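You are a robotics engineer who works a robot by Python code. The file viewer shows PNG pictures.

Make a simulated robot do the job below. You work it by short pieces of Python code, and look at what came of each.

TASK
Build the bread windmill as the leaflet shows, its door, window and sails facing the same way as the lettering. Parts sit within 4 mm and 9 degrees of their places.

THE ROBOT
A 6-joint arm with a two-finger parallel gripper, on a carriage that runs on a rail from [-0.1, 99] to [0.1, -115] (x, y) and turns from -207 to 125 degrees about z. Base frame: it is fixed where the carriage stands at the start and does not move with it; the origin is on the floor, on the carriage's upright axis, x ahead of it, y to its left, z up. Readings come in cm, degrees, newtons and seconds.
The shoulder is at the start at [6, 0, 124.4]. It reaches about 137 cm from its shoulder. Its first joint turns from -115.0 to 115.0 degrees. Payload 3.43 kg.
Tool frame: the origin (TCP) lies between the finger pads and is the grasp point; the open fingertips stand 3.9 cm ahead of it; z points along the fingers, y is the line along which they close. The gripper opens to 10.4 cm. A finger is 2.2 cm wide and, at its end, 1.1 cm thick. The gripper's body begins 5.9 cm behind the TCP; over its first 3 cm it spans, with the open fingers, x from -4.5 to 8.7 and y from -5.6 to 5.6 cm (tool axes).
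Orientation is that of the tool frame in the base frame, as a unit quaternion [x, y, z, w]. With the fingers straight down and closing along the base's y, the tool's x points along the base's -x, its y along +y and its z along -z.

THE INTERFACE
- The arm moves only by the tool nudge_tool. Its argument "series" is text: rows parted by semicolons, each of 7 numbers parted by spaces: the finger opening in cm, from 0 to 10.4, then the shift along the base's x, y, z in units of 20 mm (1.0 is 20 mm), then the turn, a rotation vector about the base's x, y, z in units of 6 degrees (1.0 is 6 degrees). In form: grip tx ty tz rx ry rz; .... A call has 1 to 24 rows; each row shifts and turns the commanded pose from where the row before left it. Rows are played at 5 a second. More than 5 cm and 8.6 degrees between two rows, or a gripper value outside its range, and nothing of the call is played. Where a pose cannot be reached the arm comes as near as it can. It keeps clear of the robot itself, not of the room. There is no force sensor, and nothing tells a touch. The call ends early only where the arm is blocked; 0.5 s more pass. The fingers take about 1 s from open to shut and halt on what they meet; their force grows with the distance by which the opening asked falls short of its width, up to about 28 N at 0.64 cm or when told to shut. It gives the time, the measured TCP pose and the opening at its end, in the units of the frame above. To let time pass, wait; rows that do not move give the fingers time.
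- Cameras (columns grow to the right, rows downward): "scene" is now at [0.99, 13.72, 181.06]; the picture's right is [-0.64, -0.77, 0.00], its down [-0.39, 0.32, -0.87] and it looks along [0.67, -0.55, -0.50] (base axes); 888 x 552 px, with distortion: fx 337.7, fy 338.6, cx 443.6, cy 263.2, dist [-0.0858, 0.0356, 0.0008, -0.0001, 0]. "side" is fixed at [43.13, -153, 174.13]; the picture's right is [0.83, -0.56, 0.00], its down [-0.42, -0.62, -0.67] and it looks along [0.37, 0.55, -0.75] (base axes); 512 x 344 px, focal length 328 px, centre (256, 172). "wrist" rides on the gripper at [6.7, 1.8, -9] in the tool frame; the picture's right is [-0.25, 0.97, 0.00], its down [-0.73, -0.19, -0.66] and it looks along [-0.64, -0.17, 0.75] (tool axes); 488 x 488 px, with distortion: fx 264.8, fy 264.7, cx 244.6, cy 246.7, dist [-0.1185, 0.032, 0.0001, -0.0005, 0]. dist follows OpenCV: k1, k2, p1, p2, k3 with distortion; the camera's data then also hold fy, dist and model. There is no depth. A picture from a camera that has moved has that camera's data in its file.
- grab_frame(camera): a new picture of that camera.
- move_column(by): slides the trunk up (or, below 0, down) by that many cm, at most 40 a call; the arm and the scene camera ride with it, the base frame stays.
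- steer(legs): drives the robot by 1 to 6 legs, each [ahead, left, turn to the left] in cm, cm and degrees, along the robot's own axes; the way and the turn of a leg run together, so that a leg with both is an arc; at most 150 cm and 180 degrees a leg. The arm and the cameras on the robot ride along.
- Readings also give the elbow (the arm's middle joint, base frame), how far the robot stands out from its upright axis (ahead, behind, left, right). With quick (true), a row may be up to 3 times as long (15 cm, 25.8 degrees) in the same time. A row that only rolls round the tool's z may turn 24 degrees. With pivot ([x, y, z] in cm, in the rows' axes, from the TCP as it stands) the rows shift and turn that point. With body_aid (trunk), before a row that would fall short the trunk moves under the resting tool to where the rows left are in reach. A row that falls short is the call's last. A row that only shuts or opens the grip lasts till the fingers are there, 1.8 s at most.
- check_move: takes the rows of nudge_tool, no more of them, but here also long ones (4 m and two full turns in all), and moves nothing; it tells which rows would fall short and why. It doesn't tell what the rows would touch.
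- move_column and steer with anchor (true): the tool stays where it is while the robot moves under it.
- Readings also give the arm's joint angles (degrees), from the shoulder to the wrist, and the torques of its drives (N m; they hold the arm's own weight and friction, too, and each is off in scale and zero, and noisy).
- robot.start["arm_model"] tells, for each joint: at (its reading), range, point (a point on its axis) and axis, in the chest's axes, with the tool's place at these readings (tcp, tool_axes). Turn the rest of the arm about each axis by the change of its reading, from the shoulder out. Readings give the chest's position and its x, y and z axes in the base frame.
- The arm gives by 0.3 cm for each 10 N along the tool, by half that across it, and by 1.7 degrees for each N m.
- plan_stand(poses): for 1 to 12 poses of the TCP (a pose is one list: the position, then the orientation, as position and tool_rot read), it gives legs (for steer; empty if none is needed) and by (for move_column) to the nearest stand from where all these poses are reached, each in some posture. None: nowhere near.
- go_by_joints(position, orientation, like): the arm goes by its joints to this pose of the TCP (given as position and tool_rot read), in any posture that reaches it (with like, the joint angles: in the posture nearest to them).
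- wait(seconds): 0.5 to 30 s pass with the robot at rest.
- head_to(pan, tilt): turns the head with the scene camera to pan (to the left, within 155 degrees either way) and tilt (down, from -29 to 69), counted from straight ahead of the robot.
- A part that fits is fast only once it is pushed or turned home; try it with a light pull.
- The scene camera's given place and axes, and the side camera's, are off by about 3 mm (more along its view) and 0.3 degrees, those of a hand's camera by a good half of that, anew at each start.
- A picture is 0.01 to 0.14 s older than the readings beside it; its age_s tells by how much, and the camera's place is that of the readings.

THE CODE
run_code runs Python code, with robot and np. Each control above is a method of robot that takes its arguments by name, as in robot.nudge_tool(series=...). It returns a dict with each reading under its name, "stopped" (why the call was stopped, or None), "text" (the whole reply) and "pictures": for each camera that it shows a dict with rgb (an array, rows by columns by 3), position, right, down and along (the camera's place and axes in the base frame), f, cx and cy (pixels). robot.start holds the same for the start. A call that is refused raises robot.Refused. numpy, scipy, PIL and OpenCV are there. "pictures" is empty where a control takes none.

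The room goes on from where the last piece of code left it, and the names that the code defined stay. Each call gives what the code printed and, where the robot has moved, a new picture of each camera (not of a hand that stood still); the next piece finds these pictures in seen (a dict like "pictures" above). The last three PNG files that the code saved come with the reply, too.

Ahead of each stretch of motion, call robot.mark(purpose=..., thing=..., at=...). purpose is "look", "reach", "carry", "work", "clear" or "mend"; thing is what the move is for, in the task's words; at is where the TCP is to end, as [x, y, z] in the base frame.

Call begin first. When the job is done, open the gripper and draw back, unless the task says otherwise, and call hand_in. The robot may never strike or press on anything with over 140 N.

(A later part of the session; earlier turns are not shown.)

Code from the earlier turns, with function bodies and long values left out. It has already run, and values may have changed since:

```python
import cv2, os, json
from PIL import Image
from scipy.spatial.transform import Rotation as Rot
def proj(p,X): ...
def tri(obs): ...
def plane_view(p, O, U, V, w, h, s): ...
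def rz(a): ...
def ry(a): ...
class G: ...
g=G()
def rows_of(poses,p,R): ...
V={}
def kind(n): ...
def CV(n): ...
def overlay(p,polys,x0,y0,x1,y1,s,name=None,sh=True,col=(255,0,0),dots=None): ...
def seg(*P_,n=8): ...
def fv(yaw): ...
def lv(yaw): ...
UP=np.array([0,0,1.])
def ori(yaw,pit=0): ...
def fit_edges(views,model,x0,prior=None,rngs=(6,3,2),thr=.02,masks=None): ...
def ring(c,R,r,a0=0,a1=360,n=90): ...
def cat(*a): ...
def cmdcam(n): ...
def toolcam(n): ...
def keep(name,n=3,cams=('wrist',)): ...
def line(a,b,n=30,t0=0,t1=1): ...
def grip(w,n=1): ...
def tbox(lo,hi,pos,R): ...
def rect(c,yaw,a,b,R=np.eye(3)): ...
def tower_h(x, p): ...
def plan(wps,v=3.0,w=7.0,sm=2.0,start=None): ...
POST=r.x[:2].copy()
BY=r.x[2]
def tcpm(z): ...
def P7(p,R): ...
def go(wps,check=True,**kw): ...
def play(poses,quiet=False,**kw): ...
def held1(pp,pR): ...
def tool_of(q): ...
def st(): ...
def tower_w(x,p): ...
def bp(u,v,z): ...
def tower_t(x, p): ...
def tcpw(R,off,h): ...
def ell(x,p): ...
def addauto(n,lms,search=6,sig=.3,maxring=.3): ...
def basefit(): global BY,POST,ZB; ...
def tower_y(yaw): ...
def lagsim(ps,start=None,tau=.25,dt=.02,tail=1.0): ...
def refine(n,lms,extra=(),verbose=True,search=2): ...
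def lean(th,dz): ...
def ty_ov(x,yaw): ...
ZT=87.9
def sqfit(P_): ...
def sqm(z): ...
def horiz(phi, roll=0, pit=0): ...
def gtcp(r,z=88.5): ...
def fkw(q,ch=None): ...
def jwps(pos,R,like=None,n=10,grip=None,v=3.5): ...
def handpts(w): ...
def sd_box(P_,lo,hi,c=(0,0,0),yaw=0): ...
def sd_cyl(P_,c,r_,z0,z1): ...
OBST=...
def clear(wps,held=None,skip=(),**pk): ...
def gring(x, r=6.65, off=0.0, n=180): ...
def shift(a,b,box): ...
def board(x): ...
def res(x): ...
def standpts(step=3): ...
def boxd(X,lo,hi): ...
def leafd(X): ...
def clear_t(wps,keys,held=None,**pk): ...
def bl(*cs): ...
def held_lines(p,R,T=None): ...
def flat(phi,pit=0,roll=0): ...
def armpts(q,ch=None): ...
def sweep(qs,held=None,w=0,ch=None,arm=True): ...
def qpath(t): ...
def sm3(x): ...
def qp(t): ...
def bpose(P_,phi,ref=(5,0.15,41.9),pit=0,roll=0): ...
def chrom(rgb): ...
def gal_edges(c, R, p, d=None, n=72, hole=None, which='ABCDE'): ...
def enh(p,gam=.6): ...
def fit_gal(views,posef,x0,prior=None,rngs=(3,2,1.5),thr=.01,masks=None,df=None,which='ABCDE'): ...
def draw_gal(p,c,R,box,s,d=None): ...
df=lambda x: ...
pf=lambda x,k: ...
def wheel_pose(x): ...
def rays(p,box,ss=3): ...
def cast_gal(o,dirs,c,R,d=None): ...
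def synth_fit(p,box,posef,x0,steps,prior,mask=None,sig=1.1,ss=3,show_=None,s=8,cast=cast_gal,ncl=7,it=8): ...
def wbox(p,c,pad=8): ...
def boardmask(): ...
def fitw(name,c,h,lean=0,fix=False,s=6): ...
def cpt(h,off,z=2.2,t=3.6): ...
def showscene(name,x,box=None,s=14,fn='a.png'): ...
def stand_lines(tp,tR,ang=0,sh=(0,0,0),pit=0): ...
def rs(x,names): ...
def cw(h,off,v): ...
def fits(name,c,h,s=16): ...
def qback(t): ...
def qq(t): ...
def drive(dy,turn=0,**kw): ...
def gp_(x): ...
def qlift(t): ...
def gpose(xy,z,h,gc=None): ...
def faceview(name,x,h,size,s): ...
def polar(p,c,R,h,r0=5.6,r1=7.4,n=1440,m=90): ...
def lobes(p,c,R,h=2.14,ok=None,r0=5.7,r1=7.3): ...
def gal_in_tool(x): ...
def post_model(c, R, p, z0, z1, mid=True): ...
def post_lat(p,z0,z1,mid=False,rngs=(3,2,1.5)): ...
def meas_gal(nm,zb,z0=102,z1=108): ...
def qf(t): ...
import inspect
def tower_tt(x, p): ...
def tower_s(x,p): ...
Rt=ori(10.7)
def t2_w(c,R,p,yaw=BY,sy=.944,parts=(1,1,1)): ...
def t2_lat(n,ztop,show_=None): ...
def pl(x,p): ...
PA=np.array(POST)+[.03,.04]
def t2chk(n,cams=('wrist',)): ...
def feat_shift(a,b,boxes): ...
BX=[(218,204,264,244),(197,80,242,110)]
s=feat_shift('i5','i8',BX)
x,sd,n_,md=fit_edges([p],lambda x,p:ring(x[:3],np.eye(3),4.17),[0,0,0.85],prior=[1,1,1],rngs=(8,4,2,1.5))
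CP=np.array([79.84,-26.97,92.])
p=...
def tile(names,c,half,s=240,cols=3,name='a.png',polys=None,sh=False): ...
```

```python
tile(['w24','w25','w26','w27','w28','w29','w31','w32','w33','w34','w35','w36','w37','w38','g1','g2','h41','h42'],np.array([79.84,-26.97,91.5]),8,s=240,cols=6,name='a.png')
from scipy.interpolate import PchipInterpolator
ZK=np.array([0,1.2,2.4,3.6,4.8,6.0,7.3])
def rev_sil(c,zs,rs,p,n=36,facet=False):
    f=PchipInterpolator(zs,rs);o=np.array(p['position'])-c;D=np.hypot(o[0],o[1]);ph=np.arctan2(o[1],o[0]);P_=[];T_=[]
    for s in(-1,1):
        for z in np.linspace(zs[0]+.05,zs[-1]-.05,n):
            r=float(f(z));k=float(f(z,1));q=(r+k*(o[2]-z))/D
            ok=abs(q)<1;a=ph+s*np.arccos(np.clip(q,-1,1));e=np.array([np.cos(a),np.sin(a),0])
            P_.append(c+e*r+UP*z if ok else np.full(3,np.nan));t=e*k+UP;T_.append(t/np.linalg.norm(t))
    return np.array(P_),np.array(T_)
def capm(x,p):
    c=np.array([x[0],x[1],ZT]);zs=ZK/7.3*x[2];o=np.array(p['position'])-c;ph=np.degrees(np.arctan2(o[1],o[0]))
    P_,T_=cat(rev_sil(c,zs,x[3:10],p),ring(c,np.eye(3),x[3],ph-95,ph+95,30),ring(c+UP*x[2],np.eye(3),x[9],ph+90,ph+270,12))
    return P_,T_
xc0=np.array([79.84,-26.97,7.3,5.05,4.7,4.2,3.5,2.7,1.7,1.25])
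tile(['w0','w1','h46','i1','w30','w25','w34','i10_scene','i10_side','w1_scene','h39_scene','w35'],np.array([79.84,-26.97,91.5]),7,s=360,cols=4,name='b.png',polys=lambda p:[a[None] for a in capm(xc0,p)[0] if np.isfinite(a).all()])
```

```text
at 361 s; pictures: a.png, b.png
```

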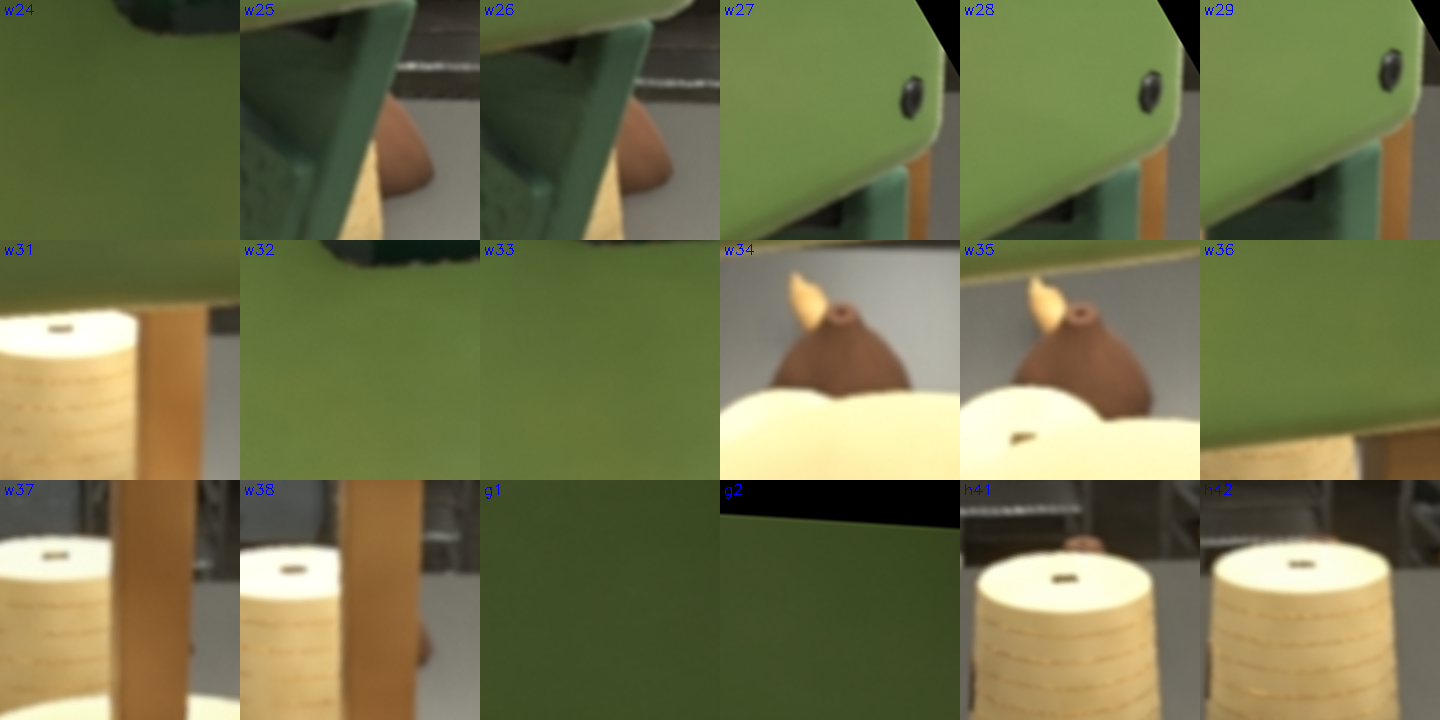

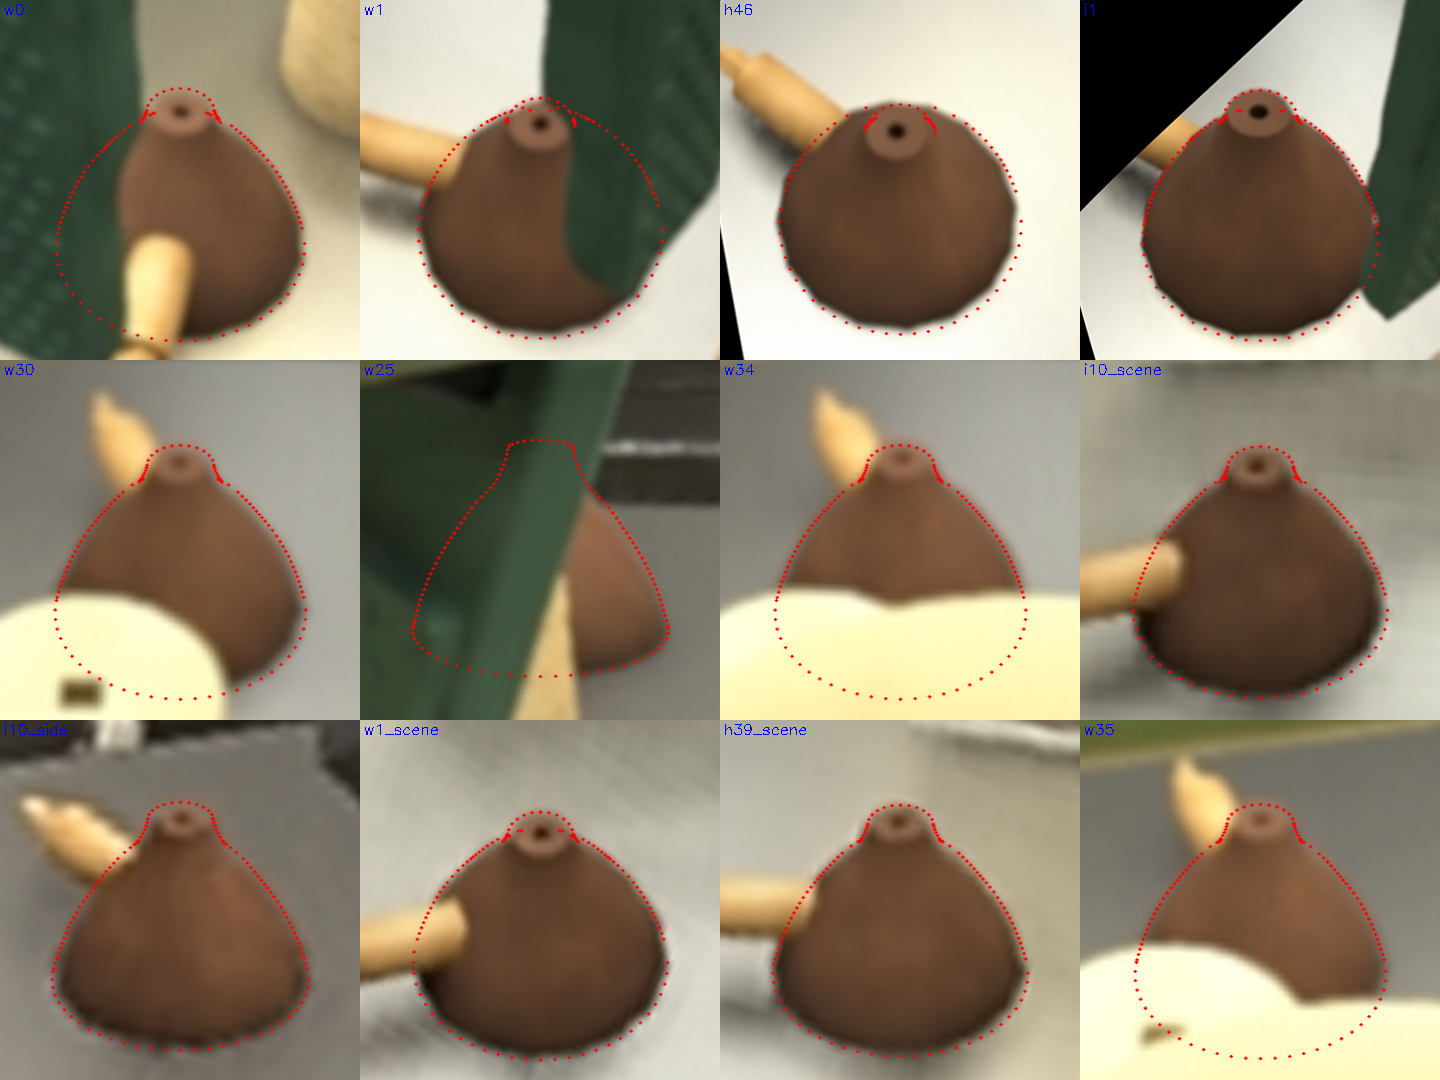

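```python
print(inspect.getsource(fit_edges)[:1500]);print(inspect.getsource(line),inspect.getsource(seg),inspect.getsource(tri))
def cyl_sil(a,b,r,p,n=10,t0=.05,t1=.95):
    d=(b-a)/np.linalg.norm(b-a);o=np.array(p['position'])-a;o=o-d*(o@d);D=np.linalg.norm(o);o/=D;l=np.cross(d,o)
    al=np.arccos(r/D);P_=[];T_=[]
    for s in(-1,1):
        e=o*np.cos(al)+s*l*np.sin(al)
        for t in np.linspace(t0,t1,n): P_.append(a+(b-a)*t+e*r);T_.append(d)
    return np.array(P_),np.array(T_)
def frame_z(d):
    d=d/np.linalg.norm(d);x=np.cross(UP,d) if abs(d[2])<.9 else np.cross(d,[0,1.,0]);x/=np.linalg.norm(x);return np.c_[x,np.cross(d,x),d]
def shaft_polys(x,p):
    c=np.array([x[0],x[1],ZT+x[2]]);d=rz(x[3])@ry(-x[4])@np.array([1.,0,0]);F=frame_z(d)
    L=[ring(c+d*x[6],F,x[5],n=30)[0],cyl_sil(c+d*3.5,c+d*x[6],x[5],p)[0],ring(c+d*x[8],F,.3,n=10)[0],cyl_sil(c+d*x[7],c+d*x[8],.3,p,5)[0]]
    out=[a[None] for l in L for a in l]
    S=lambda u:np.array([c+d*u+F[:,0]*a*.5+F[:,1]*b*.5 for a,b in[(1,1),(1,-1),(-1,-1),(-1,1),(1,1)]])
    return out+[S(x[7])]
xs0=np.array([79.84,-26.97,4.0,115.5,0,1.15,7.3,9.0,10.3])
tile(['w0','w1','h46','w30','i10_scene','w1_scene'],np.array([77,-21,91.9]),5,s=480,cols=3,name='a.png',polys=lambda p:shaft_polys(xs0,p))
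tile(['w0','w1','h46','w30','i10_scene','w1_scene'],np.array([77,-21,91.9]),5,s=480,cols=3,name='b.png')
```

```text
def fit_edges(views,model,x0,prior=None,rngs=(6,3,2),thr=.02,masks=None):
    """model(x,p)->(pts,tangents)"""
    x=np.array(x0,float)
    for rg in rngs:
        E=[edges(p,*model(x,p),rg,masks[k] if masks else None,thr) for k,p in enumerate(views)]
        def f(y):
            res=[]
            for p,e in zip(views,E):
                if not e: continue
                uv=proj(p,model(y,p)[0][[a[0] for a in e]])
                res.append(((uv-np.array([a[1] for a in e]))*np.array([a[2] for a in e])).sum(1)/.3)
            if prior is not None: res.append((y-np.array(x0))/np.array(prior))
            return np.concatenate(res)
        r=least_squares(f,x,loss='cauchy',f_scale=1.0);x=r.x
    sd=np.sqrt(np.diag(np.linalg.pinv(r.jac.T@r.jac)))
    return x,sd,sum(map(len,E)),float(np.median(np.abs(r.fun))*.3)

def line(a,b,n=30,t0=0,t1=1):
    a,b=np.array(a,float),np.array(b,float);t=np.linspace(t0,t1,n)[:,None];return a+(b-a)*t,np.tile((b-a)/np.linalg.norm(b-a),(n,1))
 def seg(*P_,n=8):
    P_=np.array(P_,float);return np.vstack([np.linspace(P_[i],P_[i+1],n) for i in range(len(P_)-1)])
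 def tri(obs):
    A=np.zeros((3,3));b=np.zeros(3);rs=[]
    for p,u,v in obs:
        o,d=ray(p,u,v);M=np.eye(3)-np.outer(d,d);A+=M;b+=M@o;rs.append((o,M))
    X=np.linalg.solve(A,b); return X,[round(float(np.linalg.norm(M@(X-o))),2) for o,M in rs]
at 361 s; pictures: a.png, b.png
```

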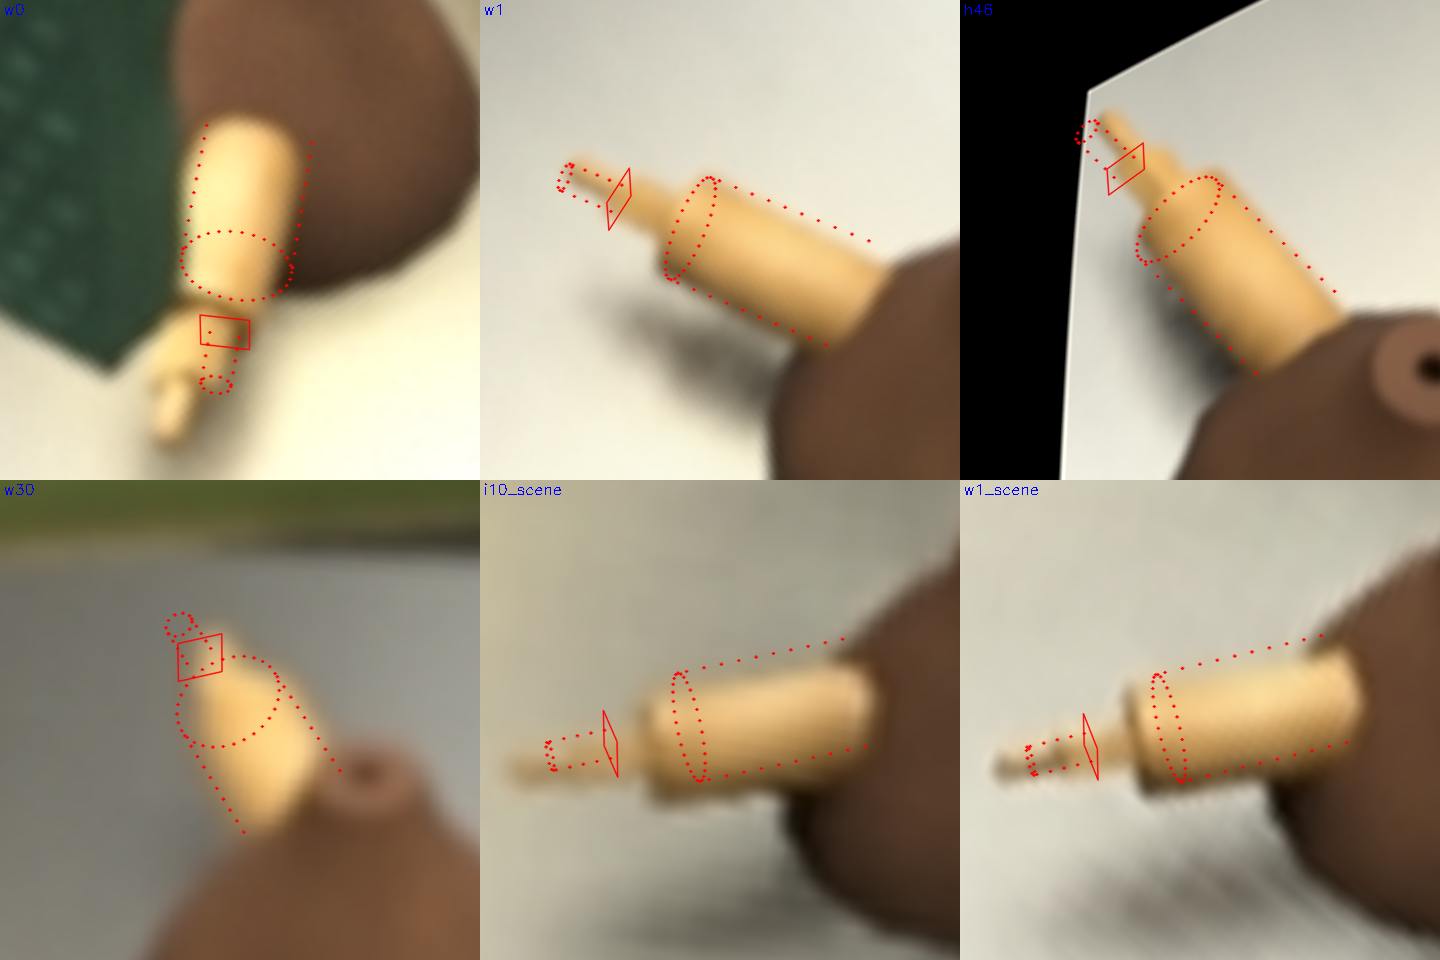

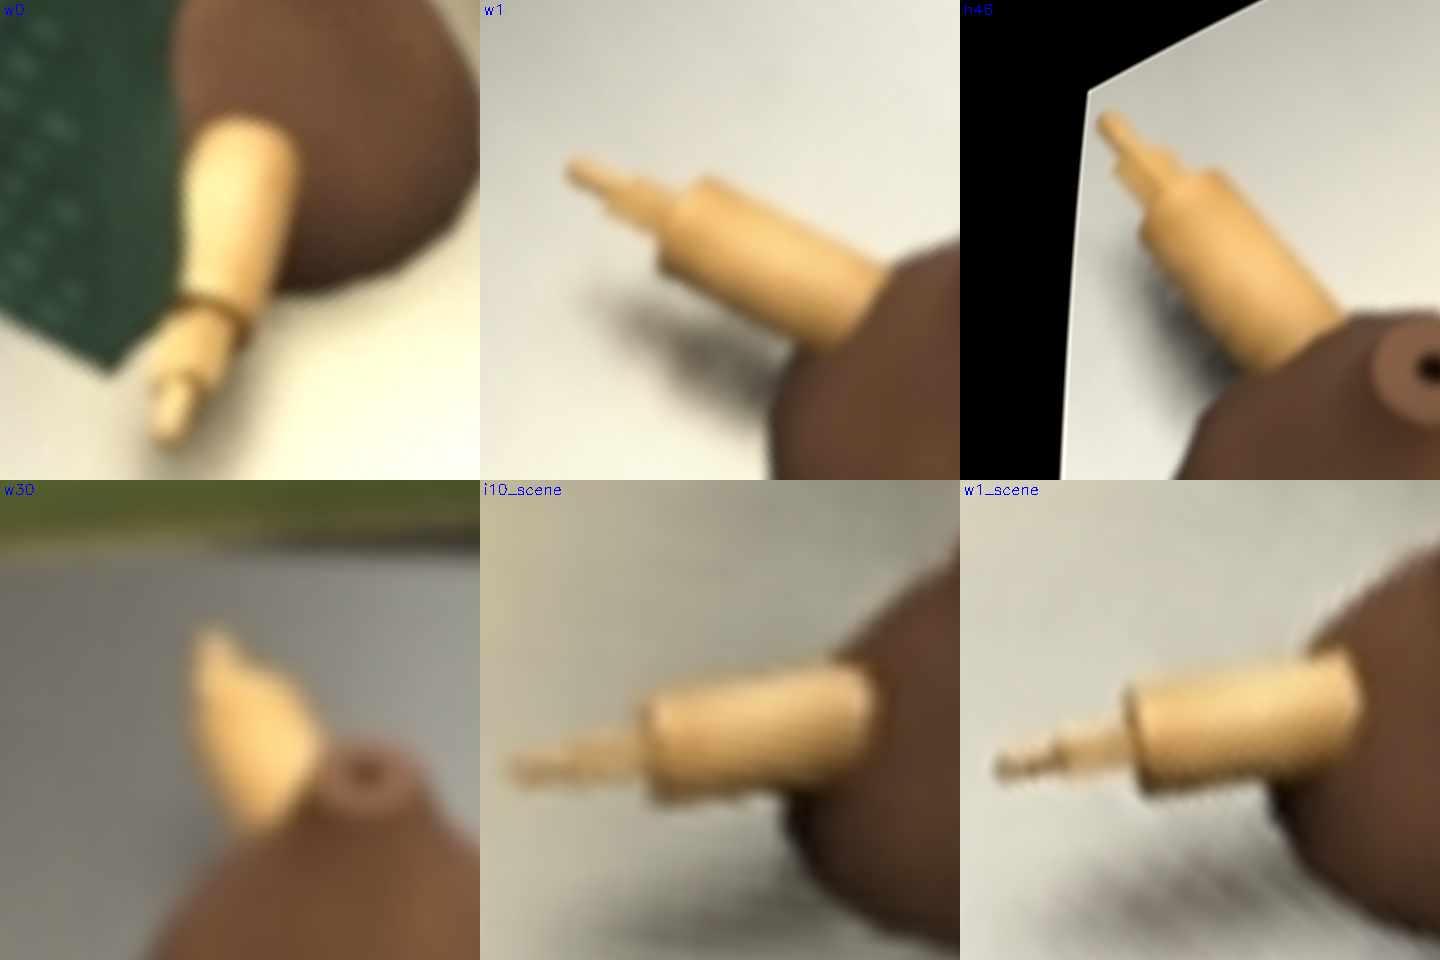

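```python
def tile_ray(n,c,half,s,u,v):
    p=CV(n);o=np.array(p['position']);d=c-o;d=d/np.linalg.norm(d);r=np.cross(d,UP);r/=np.linalg.norm(r);dn=np.cross(d,r);k=s/(2*half)
    X=c+r*(u/k-half)+dn*(v/k-half);return (p,*proj(p,X[None])[0])
c_=np.array([77,-21,91.9])
for nm,ob in [('tip',[('w0',168,432),('w1',95,170),('h46',146,120),('i10_scene',32,292),('w1_scene',40,290)]),('sq',[('w0',180,382),('w1',142,192),('h46',173,155),('w1_scene',102,277)]),('rnd',[('w0',213,310),('w1',203,223),('h46',218,203),('w1_scene',177,262)])]:
    X,e=tri([tile_ray(n,c_,5,480,u,v) for n,u,v in ob]);d=X[:2]-[79.84,-26.97];print(nm,X.round(2),e,'u',np.linalg.norm(d).round(2),'yaw',np.degrees(np.arctan2(d[1],d[0])).round(1),'h',(X[2]-ZT).round(2))
def shm(x,p):
    c=np.array([79.84,-26.97,ZT+x[0]]);d=rz(x[1])@ry(-x[2])@np.array([1.,0,0]);return cyl_sil(c+d*5,c+d*7.8,x[3],p,12)
vs=[CV(n) for n in['w0','w1','h46','i10_scene','w1_scene','i1_scene','h39_scene','i10_side']]
print(fit_edges(vs,shm,[3.3,113,0,1.1],prior=[1,5,.01,.3],rngs=(3,2,1.5)))
vs=[CV(n) for n in['h46','i1','i4','i10_scene','w1_scene','h39_scene','i10_side','w25','w30','w35']]
def capm2(x,p):
    P_,T_=capm(x,p);bad=~np.isfinite(P_).all(1);P_[bad]=np.array(p['position'])+np.array(p['along'])*10+np.array(p['right'])*100;return P_,T_
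x,sd,n_,md=fit_edges(vs,capm2,xc0,prior=[1,1,.3]+[.3]*7,rngs=(3,2,1.5));print(x.round(2),sd.round(2),n_,md);xc=x
```

```text
tip [ 76.06 -16.83  90.75] [0.05, 0.13, 0.1, 0.1, 0.08] u 10.82 yaw 110.5 h 2.85
sq [ 76.46 -18.03  90.86] [0.09, 0.12, 0.17, 0.12] u 9.56 yaw 110.7 h 2.96
rnd [ 76.89 -19.67  91.15] [0.1, 0.12, 0.13, 0.03] u 7.88 yaw 112.0 h 3.25
(array([  2.7, 109.6,  -0. ,   1.2]), array([0.03, 0.17, 0.01, 0.01]), 153, 0.09840179287742992)
[ 79.85 -26.9    6.97   5.04   4.76   4.2    3.56   2.76   1.84   1.3 ] [0.01 0.01 0.04 0.01 0.01 0.01 0.01 0.03 0.02 0.02] 873 0.1892410690011236
at 361 s; pictures: none, as the robot has not moved
```

```python
CC=np.array([79.85,-26.92,ZT]);SY=110.
Gc=CC+5.8*fv(SY)+UP*4.3;Rc=ori(SY-180)
print(Gc,Rc.round(2))
print(robot.check_move(series='; '.join(rows_of([(np.array([*PA,118]),Rt,10.4),(Gc+UP*10,Rc,5),(Gc,Rc,5)],g.pos,g.R)))['text'])
print(list(OBST))
print(robot.plan_stand(poses=[[*Gc,*Rot.from_matrix(Rc).as_quat()],[*(np.array([*POST,114.6])-5.8*fv(BY)),*Rot.from_matrix(Rt).as_quat()]])['text'])
```

```text
[ 77.87 -21.47  92.2 ] [[-0.34  0.94  0.  ]
 [ 0.94  0.34  0.  ]
 [ 0.    0.   -1.  ]]
would fall short: row 2, 3 (row 2: the arm would meet the robot's body; short by 0.8 cm and 1.0 degrees; no clear posture reaches the last pose from here; it does with the tool turned by [6.0, 14.0, 0.0] degrees about the base axes; with body_aid the robot looks for a place from which the rows are in reach)
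['table', 'base', 'post', 't1', 't2', 'ears', 'holder', 'sack', 'stand2', 'table2', 'pastry', 'cap', 'coffee', 'floor', 'legs', 'leaflet', 'gallery']
legs: [[0.04, 7.44, 0.0]]
by: 0.0
at 361 s; pictures: scene, wrist, side
```

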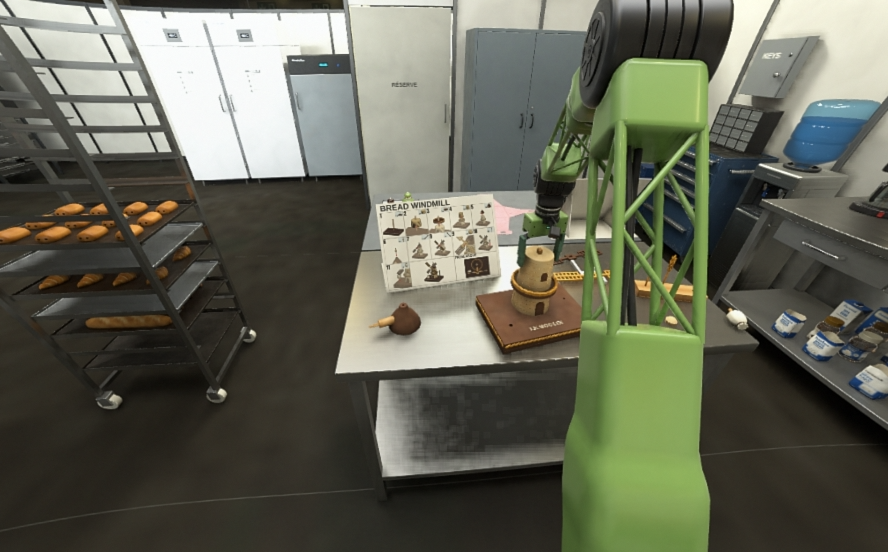

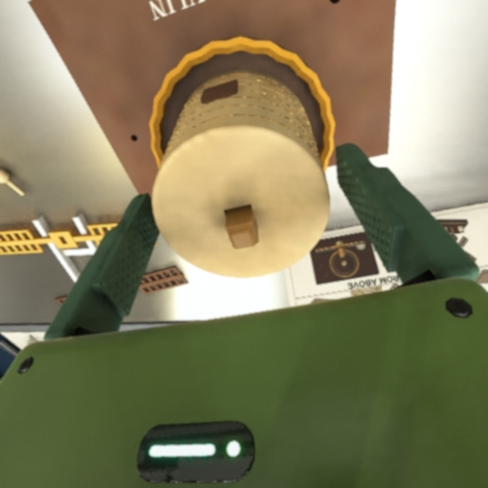

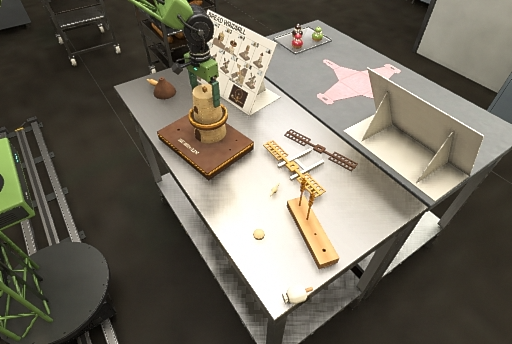

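```python
robot.mark(purpose='clear',thing='upper tower',at=[81.3,-64,118.5])
go([(np.array([*PA,116.8]),Rt,10.4,2.),(np.array([81.5,-65,119]),ori(8),10.4,2.5)],sm=1.5)
robot.mark(purpose='reach',thing='cap',at=Gc.round(2).tolist())
drive(6.7)
```

```text
t 362.3 pos [81.38, -65.15, 119.04] err [-0.12 -0.15  0.04] rot err [ 0.02 -0.23  0.26] grip 10.4 J [11.3, 27.8, 0.0, 96.9, 0.1, 55.1, -19.4] stopped None
drive [0.23, -43.52, 0.1] [81.24, -58.35, 119.01] None 10.4
at 364 s; pictures: scene, wrist, side
```

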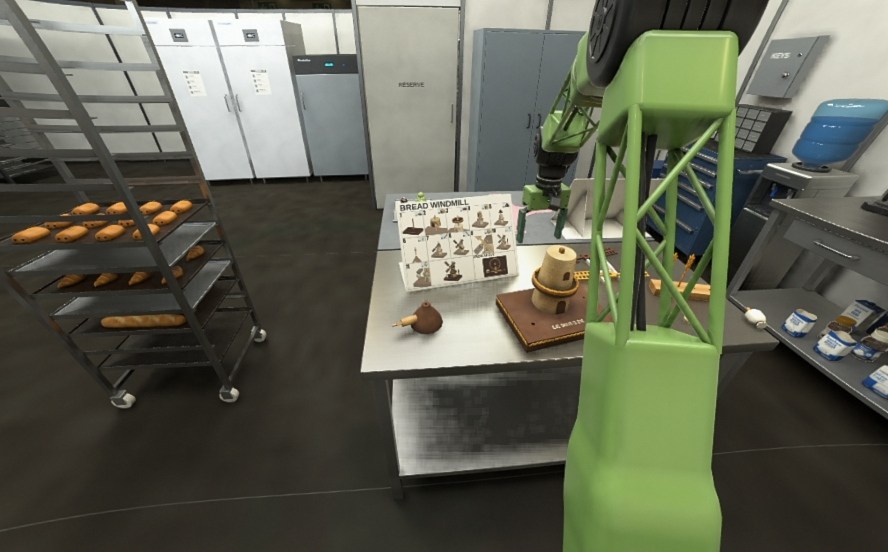

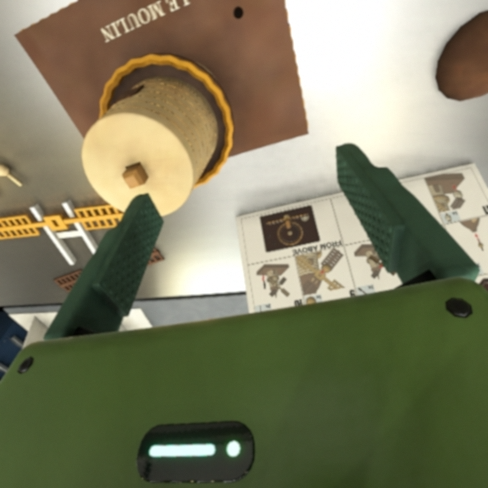

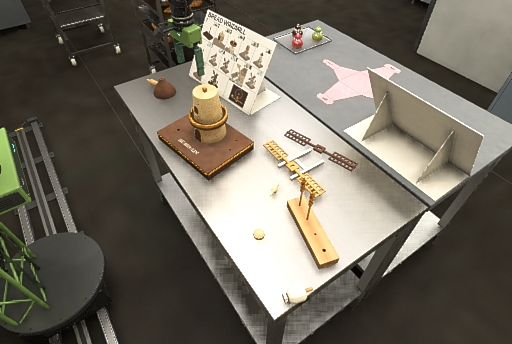

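```python
keep('i11',2)
OBST['t2']=lambda P_:sd_cyl(P_,POST,5.1,100.3,110.3)
def sd_cap(P_,c,yaw):
    q=P_-c;r=np.hypot(q[:,0],q[:,1]);f=np.interp(q[:,2],ZK/7.3*7.0,xc[3:10]);d=np.c_[(r-f)*.85,np.maximum(-q[:,2],q[:,2]-7)]
    dome=np.linalg.norm(np.maximum(d,0),axis=1)+np.minimum(d.max(1),0)
    u=q@fv(yaw);rr=np.hypot(q@lv(yaw),q[:,2]-2.75);out=[dome]
    for u0,u1,r_ in((3,8,1.2),(8,9.6,.7),(9.6,10.85,.3)):
        d=np.c_[rr-r_,np.maximum(u0-u,u-u1)];out.append(np.linalg.norm(np.maximum(d,0),axis=1)+np.minimum(d.max(1),0))
    return np.min(out,0)
OBST['cap']=lambda P_:sd_cap(P_,CC,SY)
wps=[(np.array([78.5,-32,112]),ori(-45),6.5,3.5),(Gc+UP*10.5,Rc,5,3),(Gc+UP*5.8,Rc,5,1.6)]
clear(wps,w=8)
go(wps,w=8);st()
keep('j1',3,('wrist','scene','side'))
p=cmdcam('j1');CAPC=CC.copy()
def cap_all(x,p):
    c=np.array([x[0],x[1],ZT+x[2]]);d=fv(x[3]);o=np.array(p['position'])-c;ph=np.degrees(np.arctan2(o[1],o[0]))
    s=c+UP*x[4]
    return cat(ring(c+UP*x[6],np.eye(3),.38,n=16),ring(c+UP*x[6],np.eye(3),1.27,n=24),ring(c,np.eye(3),5.02,ph+25,ph+80,14),ring(c,np.eye(3),5.02,ph-80,ph-25,14),cyl_sil(s+d*5,s+d*7.8,x[5],p,12))
x,sd,n_,md=fit_edges([p],cap_all,[*CC[:2],0,110,2.75,1.2,7.0],prior=[1,1,.15,5,.1,.05,.1],rngs=(5,3,2));print(x.round(2),sd.round(2),n_,md)
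overlay(p,[a[None] for a in cap_all(x,p)[0]],130,20,380,300,4,'a.png')
```

```text
i11 pic-cmd [ 0.11 -0.13  0.03] [0.17 0.09 0.02]
18 rows; clearance {'post': (3.14, 0.0), 't2': (3.86, 0.6), 'cap': (3.07, 4.5)}
t 367.5 pos [78.07, -21.47, 97.95] err [ 0.2  -0.   -0.05] rot err [-0.19  0.13  0.2 ] grip 5.01 J [-17.0, 38.1, 0.0, 108.6, -0.2, 33.4, 87.0] stopped None
tq [1.84, -61.71, -0.33, -8.27, -0.31, 0.03, 0.12]
j1 pic-cmd [ 0.12 -0.12  0.  ] [-0.05 -0.11  0.2 ]
[ 79.65 -26.91  -0.08 110.39   2.74   1.18   7.25] [0.01 0.05 0.16 0.2  0.1  0.01 0.12] 60 0.33242231910542014
at 367 s; pictures: scene, wrist, side, a.png
```

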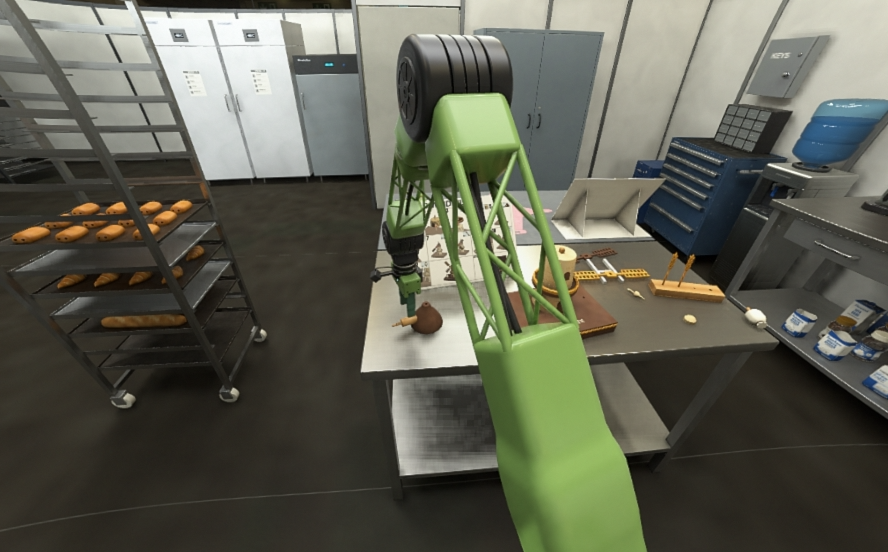

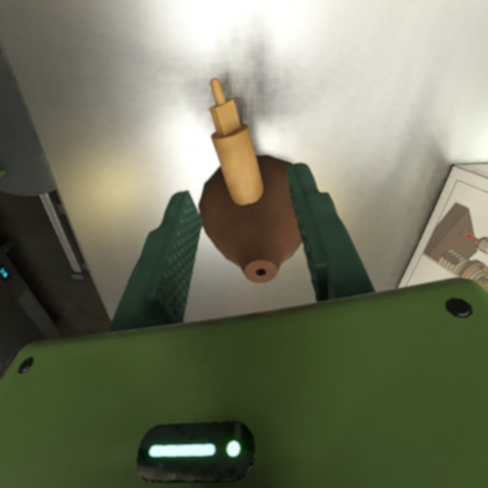

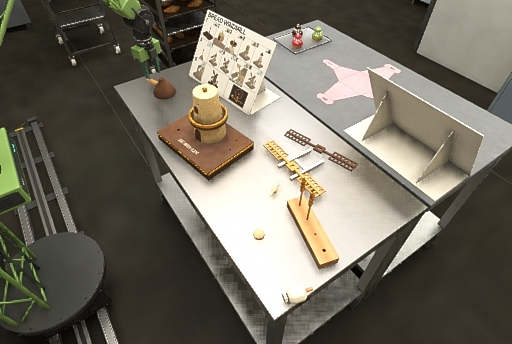

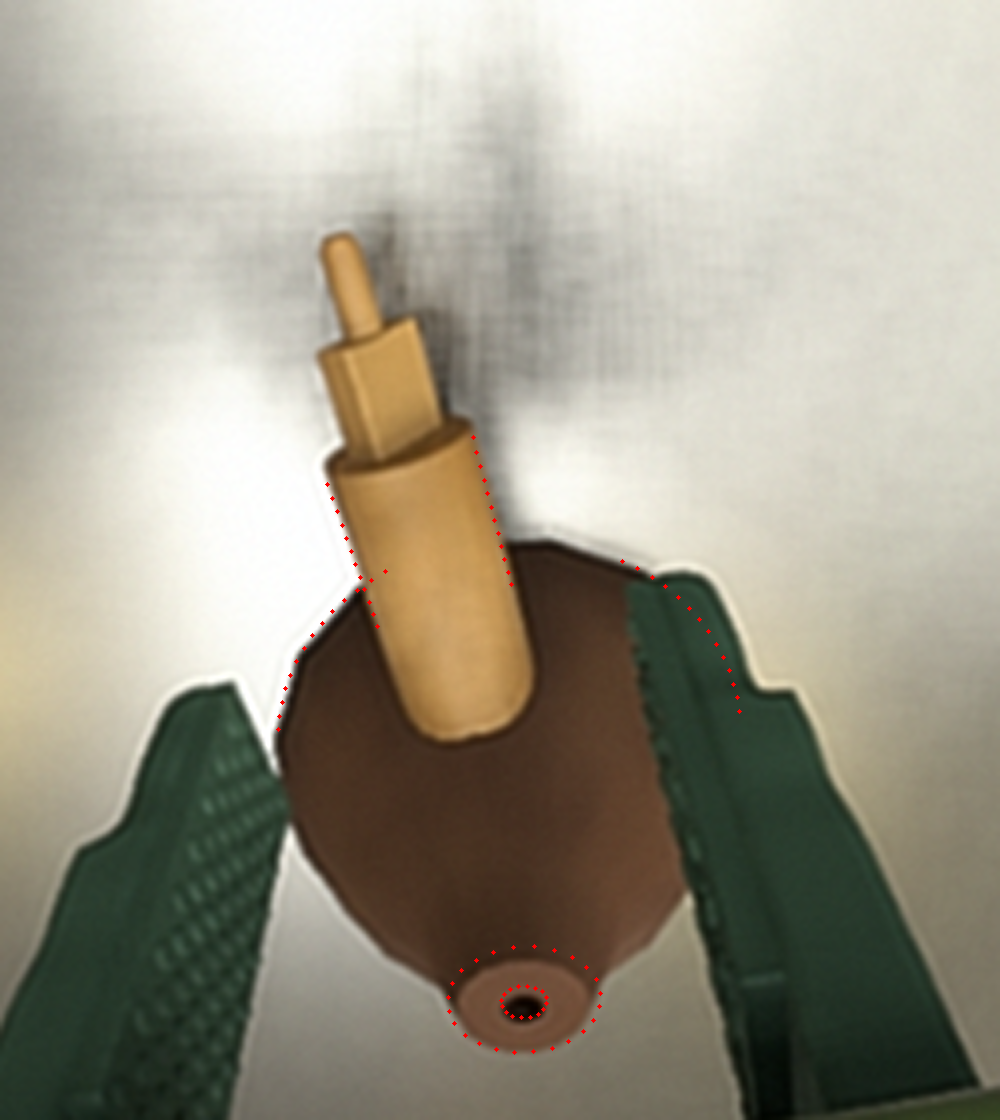

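```python
def cap_model(c,R,D,p,parts='thbrsp',sy=1.):
    """c base centre, R cap axes (x along shaft); D=dict of dims"""
    A=R@np.diag([1,sy,1]);q={'position':np.linalg.solve(A,np.array(p['position'])-c)};o=q['position'];ph=np.degrees(np.arctan2(o[1],o[0]));I3=np.eye(3);L=[]
    s=UP*D['hs'];d=np.array([1.,0,0]);F=frame_z(d)
    if 't' in parts: L.append(ring(UP*D['H'],I3,D['rt'],n=24))
    if 'h' in parts: L.append(ring(UP*D['H'],I3,D['rh'],n=12))
    if 'b' in parts:
        a=np.radians(np.arange(16)*22.5+D['fa']);Vx=np.c_[np.cos(a),np.sin(a),0*a]*D['rb']
        for i in range(16):
            m=(Vx[i]+Vx[(i+1)%16])/2;P_,T_=line(Vx[i],Vx[(i+1)%16],3,.25,.75)
            an=np.degrees(np.arctan2(m[1],m[0]));t=(D['hs']-0)/(o[2]-0);hit=m+(o-m)*t
            if abs((an-ph+180)%360-180)>85 or (abs(hit[1])<1.9 and hit[0]>0): P_=P_*0+np.nan
            L.append((P_,T_))
    if 'r' in parts:
        L.append(cyl_sil(s+d*4.6,s+d*(D['u1']-.1),D['rs'],q,10))
        ang=np.degrees(np.arctan2((o-s)@F[:,1],(o-s)@F[:,0]));L.append(ring(s+d*D['u1'],F,D['rs'],ang-70,ang+70,12))
    if 's' in parts:
        h=D['sq']/np.sqrt(2);C4=[s+np.array([0,a,b])*h for a,b in[(1,0),(0,1),(-1,0)]]
        L+= [line(C4[0]+d*D['u1'],C4[0]+d*D['u2'],5,.3,.9),line(C4[2]+d*D['u1'],C4[2]+d*D['u2'],5,.3,.9),line(C4[0]+d*D['u2'],C4[1]+d*D['u2'],2,.1,.35),line(C4[2]+d*D['u2'],C4[1]+d*D['u2'],2,.1,.35)]
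    if 'p' in parts: L.append(cyl_sil(s+d*(D['u2']+.2),s+d*(D['u3']-.2),D['rp'],q,5))
    P_,T_=cat(*L);P_=c+P_@A.T;T_=T_@A.T;bad=~np.isfinite(P_).all(1)
    P_[bad]=np.array(p['position'])+np.array(p['along'])*10+np.array(p['right'])*14
    return P_,T_
CD=dict(hs=2.75,H=7.0,rt=1.17,rh=.33,rb=5.1,fa=0,u1=8.0,u2=9.5,u3=10.9,rs=1.2,sq=1.2,rp=.3)
keys=['hs','H','rt','rh','rb','u1','u2','rs','sq','rp']
names=['j1','h46','i1','w0','w1','i4','w30']
vs=[CV(n) for n in names]
for i,p in enumerate(vs): p['k']=i
def mm(x,p):
    D=dict(CD);D.update(zip(keys,x[3:13]));o=x[13+3*p['k']:16+3*p['k']]
    return cap_model(np.array([x[0],x[1],ZT])+o,rz(x[2]),D,p,'thbrsp' if names[p['k']] in('j1','h46') else ('thrp' if names[p['k']] in('w0','w1') else 'thb'))
x0=[79.85,-26.92,110.3]+[CD[k] for k in keys]+[0]*(3*len(vs))
x,sd,n_,md=fit_edges(vs,mm,x0,prior=[1,1,3]+[.3]*10+[.1]*(3*len(vs)),rngs=(4,3,2,1.5))
print(x[:3].round(2),{k:(round(a,2),round(b,2)) for k,a,b in zip(keys,x[3:],sd[3:])},x[13:].reshape(-1,3).round(2),n_,md)
overlay(vs[0],[a[None] for a in mm(x,vs[0])[0]],180,60,320,300,5,'a.png',sh=False);xcap=x
```

```text
[ 79.79 -26.97 110.17] {'hs': (np.float64(2.91), np.float64(0.03)), 'H': (np.float64(7.45), np.float64(0.02)), 'rt': (np.float64(1.09), np.float64(0.0)), 'rh': (np.float64(0.34), np.float64(0.0)), 'rb': (np.float64(5.04), np.float64(0.01)), 'u1': (np.float64(7.89), np.float64(0.02)), 'u2': (np.float64(9.56), np.float64(0.02)), 'rs': (np.float64(1.18), np.float64(0.01)), 'sq': (np.float64(1.08), np.float64(0.01)), 'rp': (np.float64(0.29), np.float64(0.01))} [[-0.03 -0.02 -0.07]
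 [-0.04  0.06  0.07]
 [ 0.02  0.02  0.05]
 [-0.01  0.07 -0.13]
 [ 0.03 -0.05  0.  ]
 [ 0.03 -0.01 -0.05]
 [ 0.   -0.06 -0.06]] 449 0.11560619911989237
at 367 s; pictures: a.png
```

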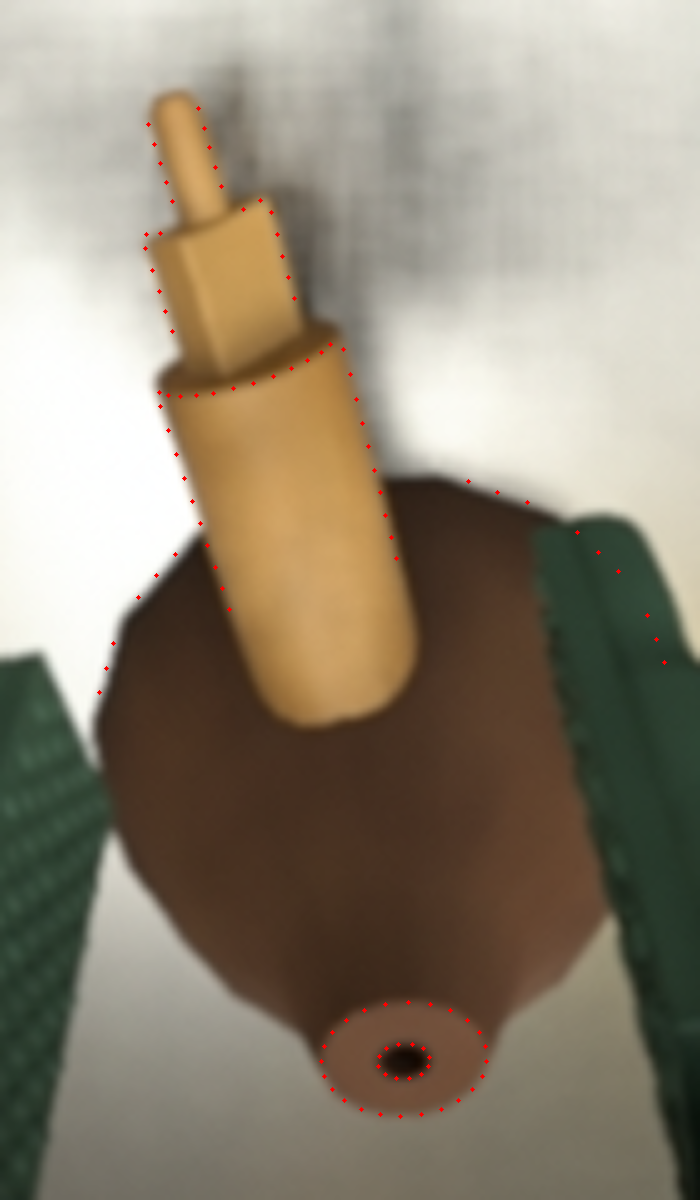

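```python
CD.update(zip(keys,xcap[3:13]))
p=cmdcam('j1')
x,sd,n_,md=fit_edges([p],lambda x,p:cap_model(np.array([x[0],x[1],ZT+x[2]]),rz(x[3]),CD,p),[79.7,-26.95,0,110.2],prior=[1,1,1,5],rngs=(4,3,2));print(x.round(2),sd.round(2),n_,md)
Cc=np.array([x[0],x[1],ZT]);SY=x[3];Gc=Cc+5.68*fv(SY)+UP*4.3;Rc=ori(SY-180);print(Gc)
go([(Gc+UP*2.5,Rc,5,1.5),(Gc,Rc,4.6,.9)],sm=1.5);st()
keep('j2',2)
grip(2.2,4);st()
keep('j3',2,('wrist','scene'))
for n in('j2','j3'):
    p=cmdcam(n)
    x,sd,n_,md=fit_edges([p],lambda x,p:cap_model(np.array([x[0],x[1],ZT+x[2]]),rz(x[3]),CD,p,'rsp' if n=='j3' else 'brsp'),[*Cc[:2],0,SY],prior=[1,1,.1,5],rngs=(4,3,2));print(x.round(2),sd.round(2),n_,md)
```

```text
[ 79.62 -26.86  -0.07 110.04] [0.01 0.01 0.01 0.05] 96 0.09477136215183495
[ 77.67 -21.52  92.2 ]
t 369.1 pos [77.86, -21.47, 92.26] err [0.19 0.05 0.06] rot err [-0.19  0.13  0.16] grip 4.62 J [-17.0, 42.0, 0.0, 110.2, -0.2, 28.0, 87.1] stopped None
tq [2.44, -63.48, -0.17, -7.1, -0.21, -0.03, 0.11]
j2 pic-cmd [ 0.19 -0.05 -0.  ] [-0.13 -0.07  0.27]
t 370.5 pos [77.85, -21.46, 92.28] err [0.18 0.06 0.08] rot err [-0.19  0.13  0.  ] grip 2.31 J [-17.0, 42.0, 0.0, 110.2, -0.2, 28.0, 87.1] stopped None
tq [1.7, -63.13, -0.35, -6.67, -0.41, 0.15, 0.04]
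j3 pic-cmd [ 0.17 -0.04  0.02] [-0.13 -0.09  0.21]
[ 79.69 -26.83  -0.12 110.63] [0.02 0.02 0.04 0.12] 49 0.18197720080890886
[ 79.88 -26.82  -0.22 111.77] [0.04 0.03 0.05 0.25] 34 0.23763935892445387
at 371 s; pictures: scene, wrist, side
```

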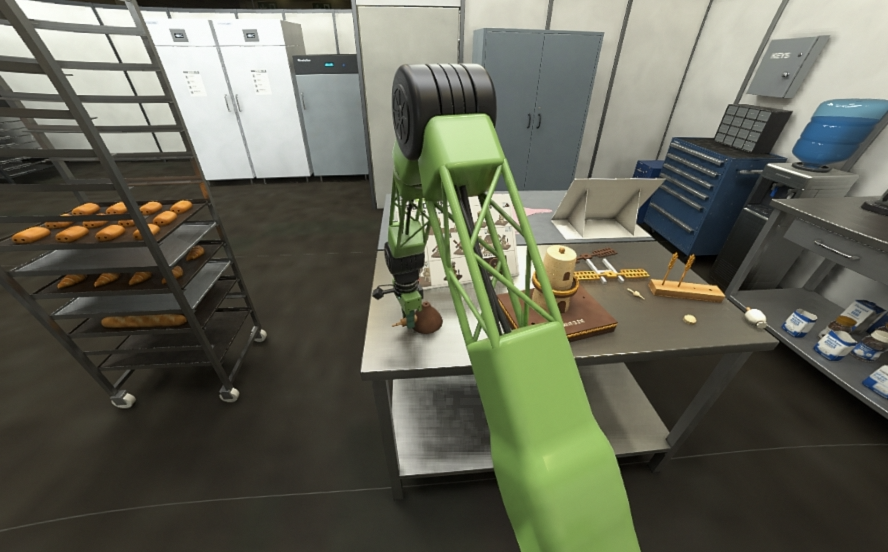

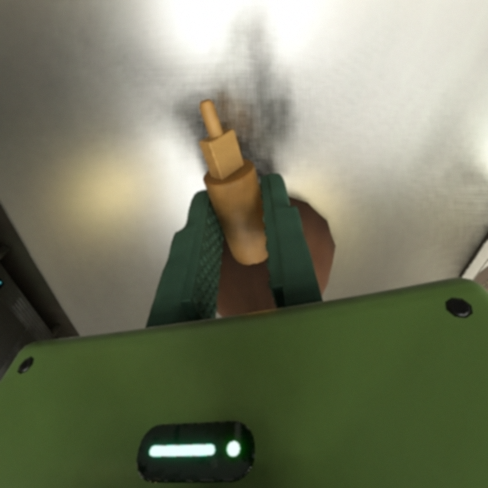

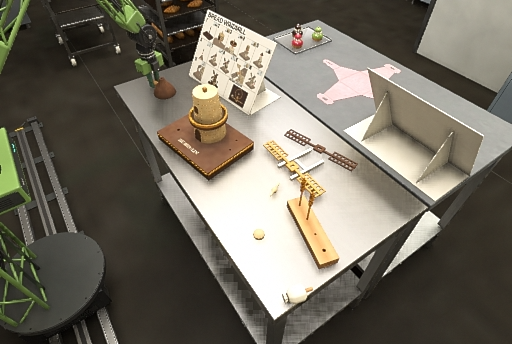

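```python
ims=[]
for n in('j2','j3'):
    p=cmdcam(n)
    ims.append(overlay(p,[a[None] for a in cap_model(Cc+[0,0,-.07],rz(SY),CD,p,'brsp')[0]],170,80,350,330,4,sh=False))
Image.fromarray(np.hstack(ims)).save('a.png')
BJ=[(196,94,226,135),(200,128,246,165),(300,198,340,262)]
print(feat_shift('j2','j3',BJ))
```

```text
[array([0.56, 0.04]), array([ 0.97, -0.23]), array([-5.69,  8.65])]
at 371 s; pictures: a.png
```

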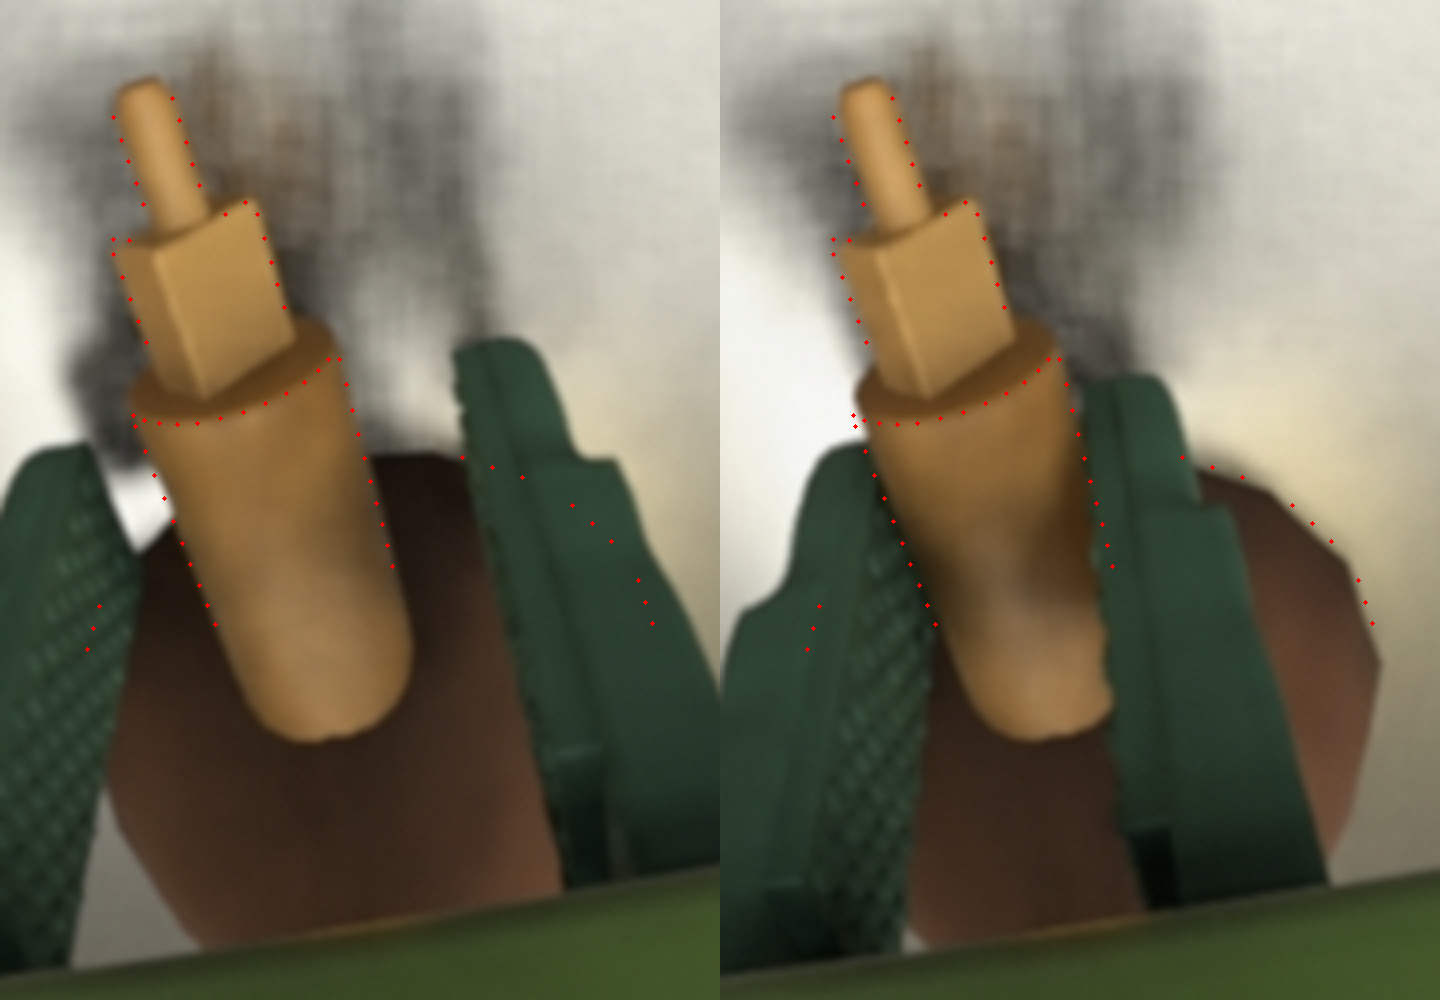

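```python
grip(1.89,2);st();keep('j4',2)
print('F',44*(g.last['grip_width']-1.89))
robot.mark(purpose='carry',thing='cap',at=(np.array([*POST,114.6])-5.68*fv(BY)).round(2).tolist())
go([(Gc+UP*1.6,Rc,None,.5)],sm=2);st();keep('j5',2,('wrist','scene','side'))
print(feat_shift('j3','j4',BJ),feat_shift('j4','j5',BJ))
ims=[]
for n in('j4','j5'):
    p=cmdcam(n)
    ims.append(overlay(p,[a[None] for a in cap_model(Cc+[0,0,-.07+(1.6 if n=='j5' else 0)],rz(SY),CD,p,'brsp')[0]],170,80,350,330,4,sh=False))
Image.fromarray(np.hstack(ims)).save('a.png')
```

```text
t 371.3 pos [77.85, -21.46, 92.27] err [0.18 0.06 0.07] rot err [-0.19  0.13  0.  ] grip 2.26 J [-17.0, 42.0, 0.0, 110.2, -0.2, 28.0, 87.2] stopped None
tq [2.14, -62.89, 0.22, -7.71, -0.22, -0.05, 0.0]
j4 pic-cmd [ 0.18 -0.04  0.01] [-0.14 -0.08  0.2 ]
F 16.279999999999994
t 372.6 pos [77.86, -21.43, 93.87] err [0.19 0.09 0.07] rot err [0.04 0.25 0.  ] grip 2.26 J [-17.0, 40.8, 0.0, 109.9, 0.2, 29.5, 86.7] stopped None
tq [1.12, -64.14, -0.37, -8.27, -0.43, 0.2, 0.14]
j5 pic-cmd [ 0.06 -0.03  0.05] [ 0.13 -0.01  0.09]
[array([-0.2 , -0.09]), array([-0.25, -0.06]), array([-2.66,  0.12])] [array([-0.08,  1.4 ]), array([1.97, 5.37]), array([ -7.44, -23.83])]
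at 373 s; pictures: scene, wrist, side, a.png
```

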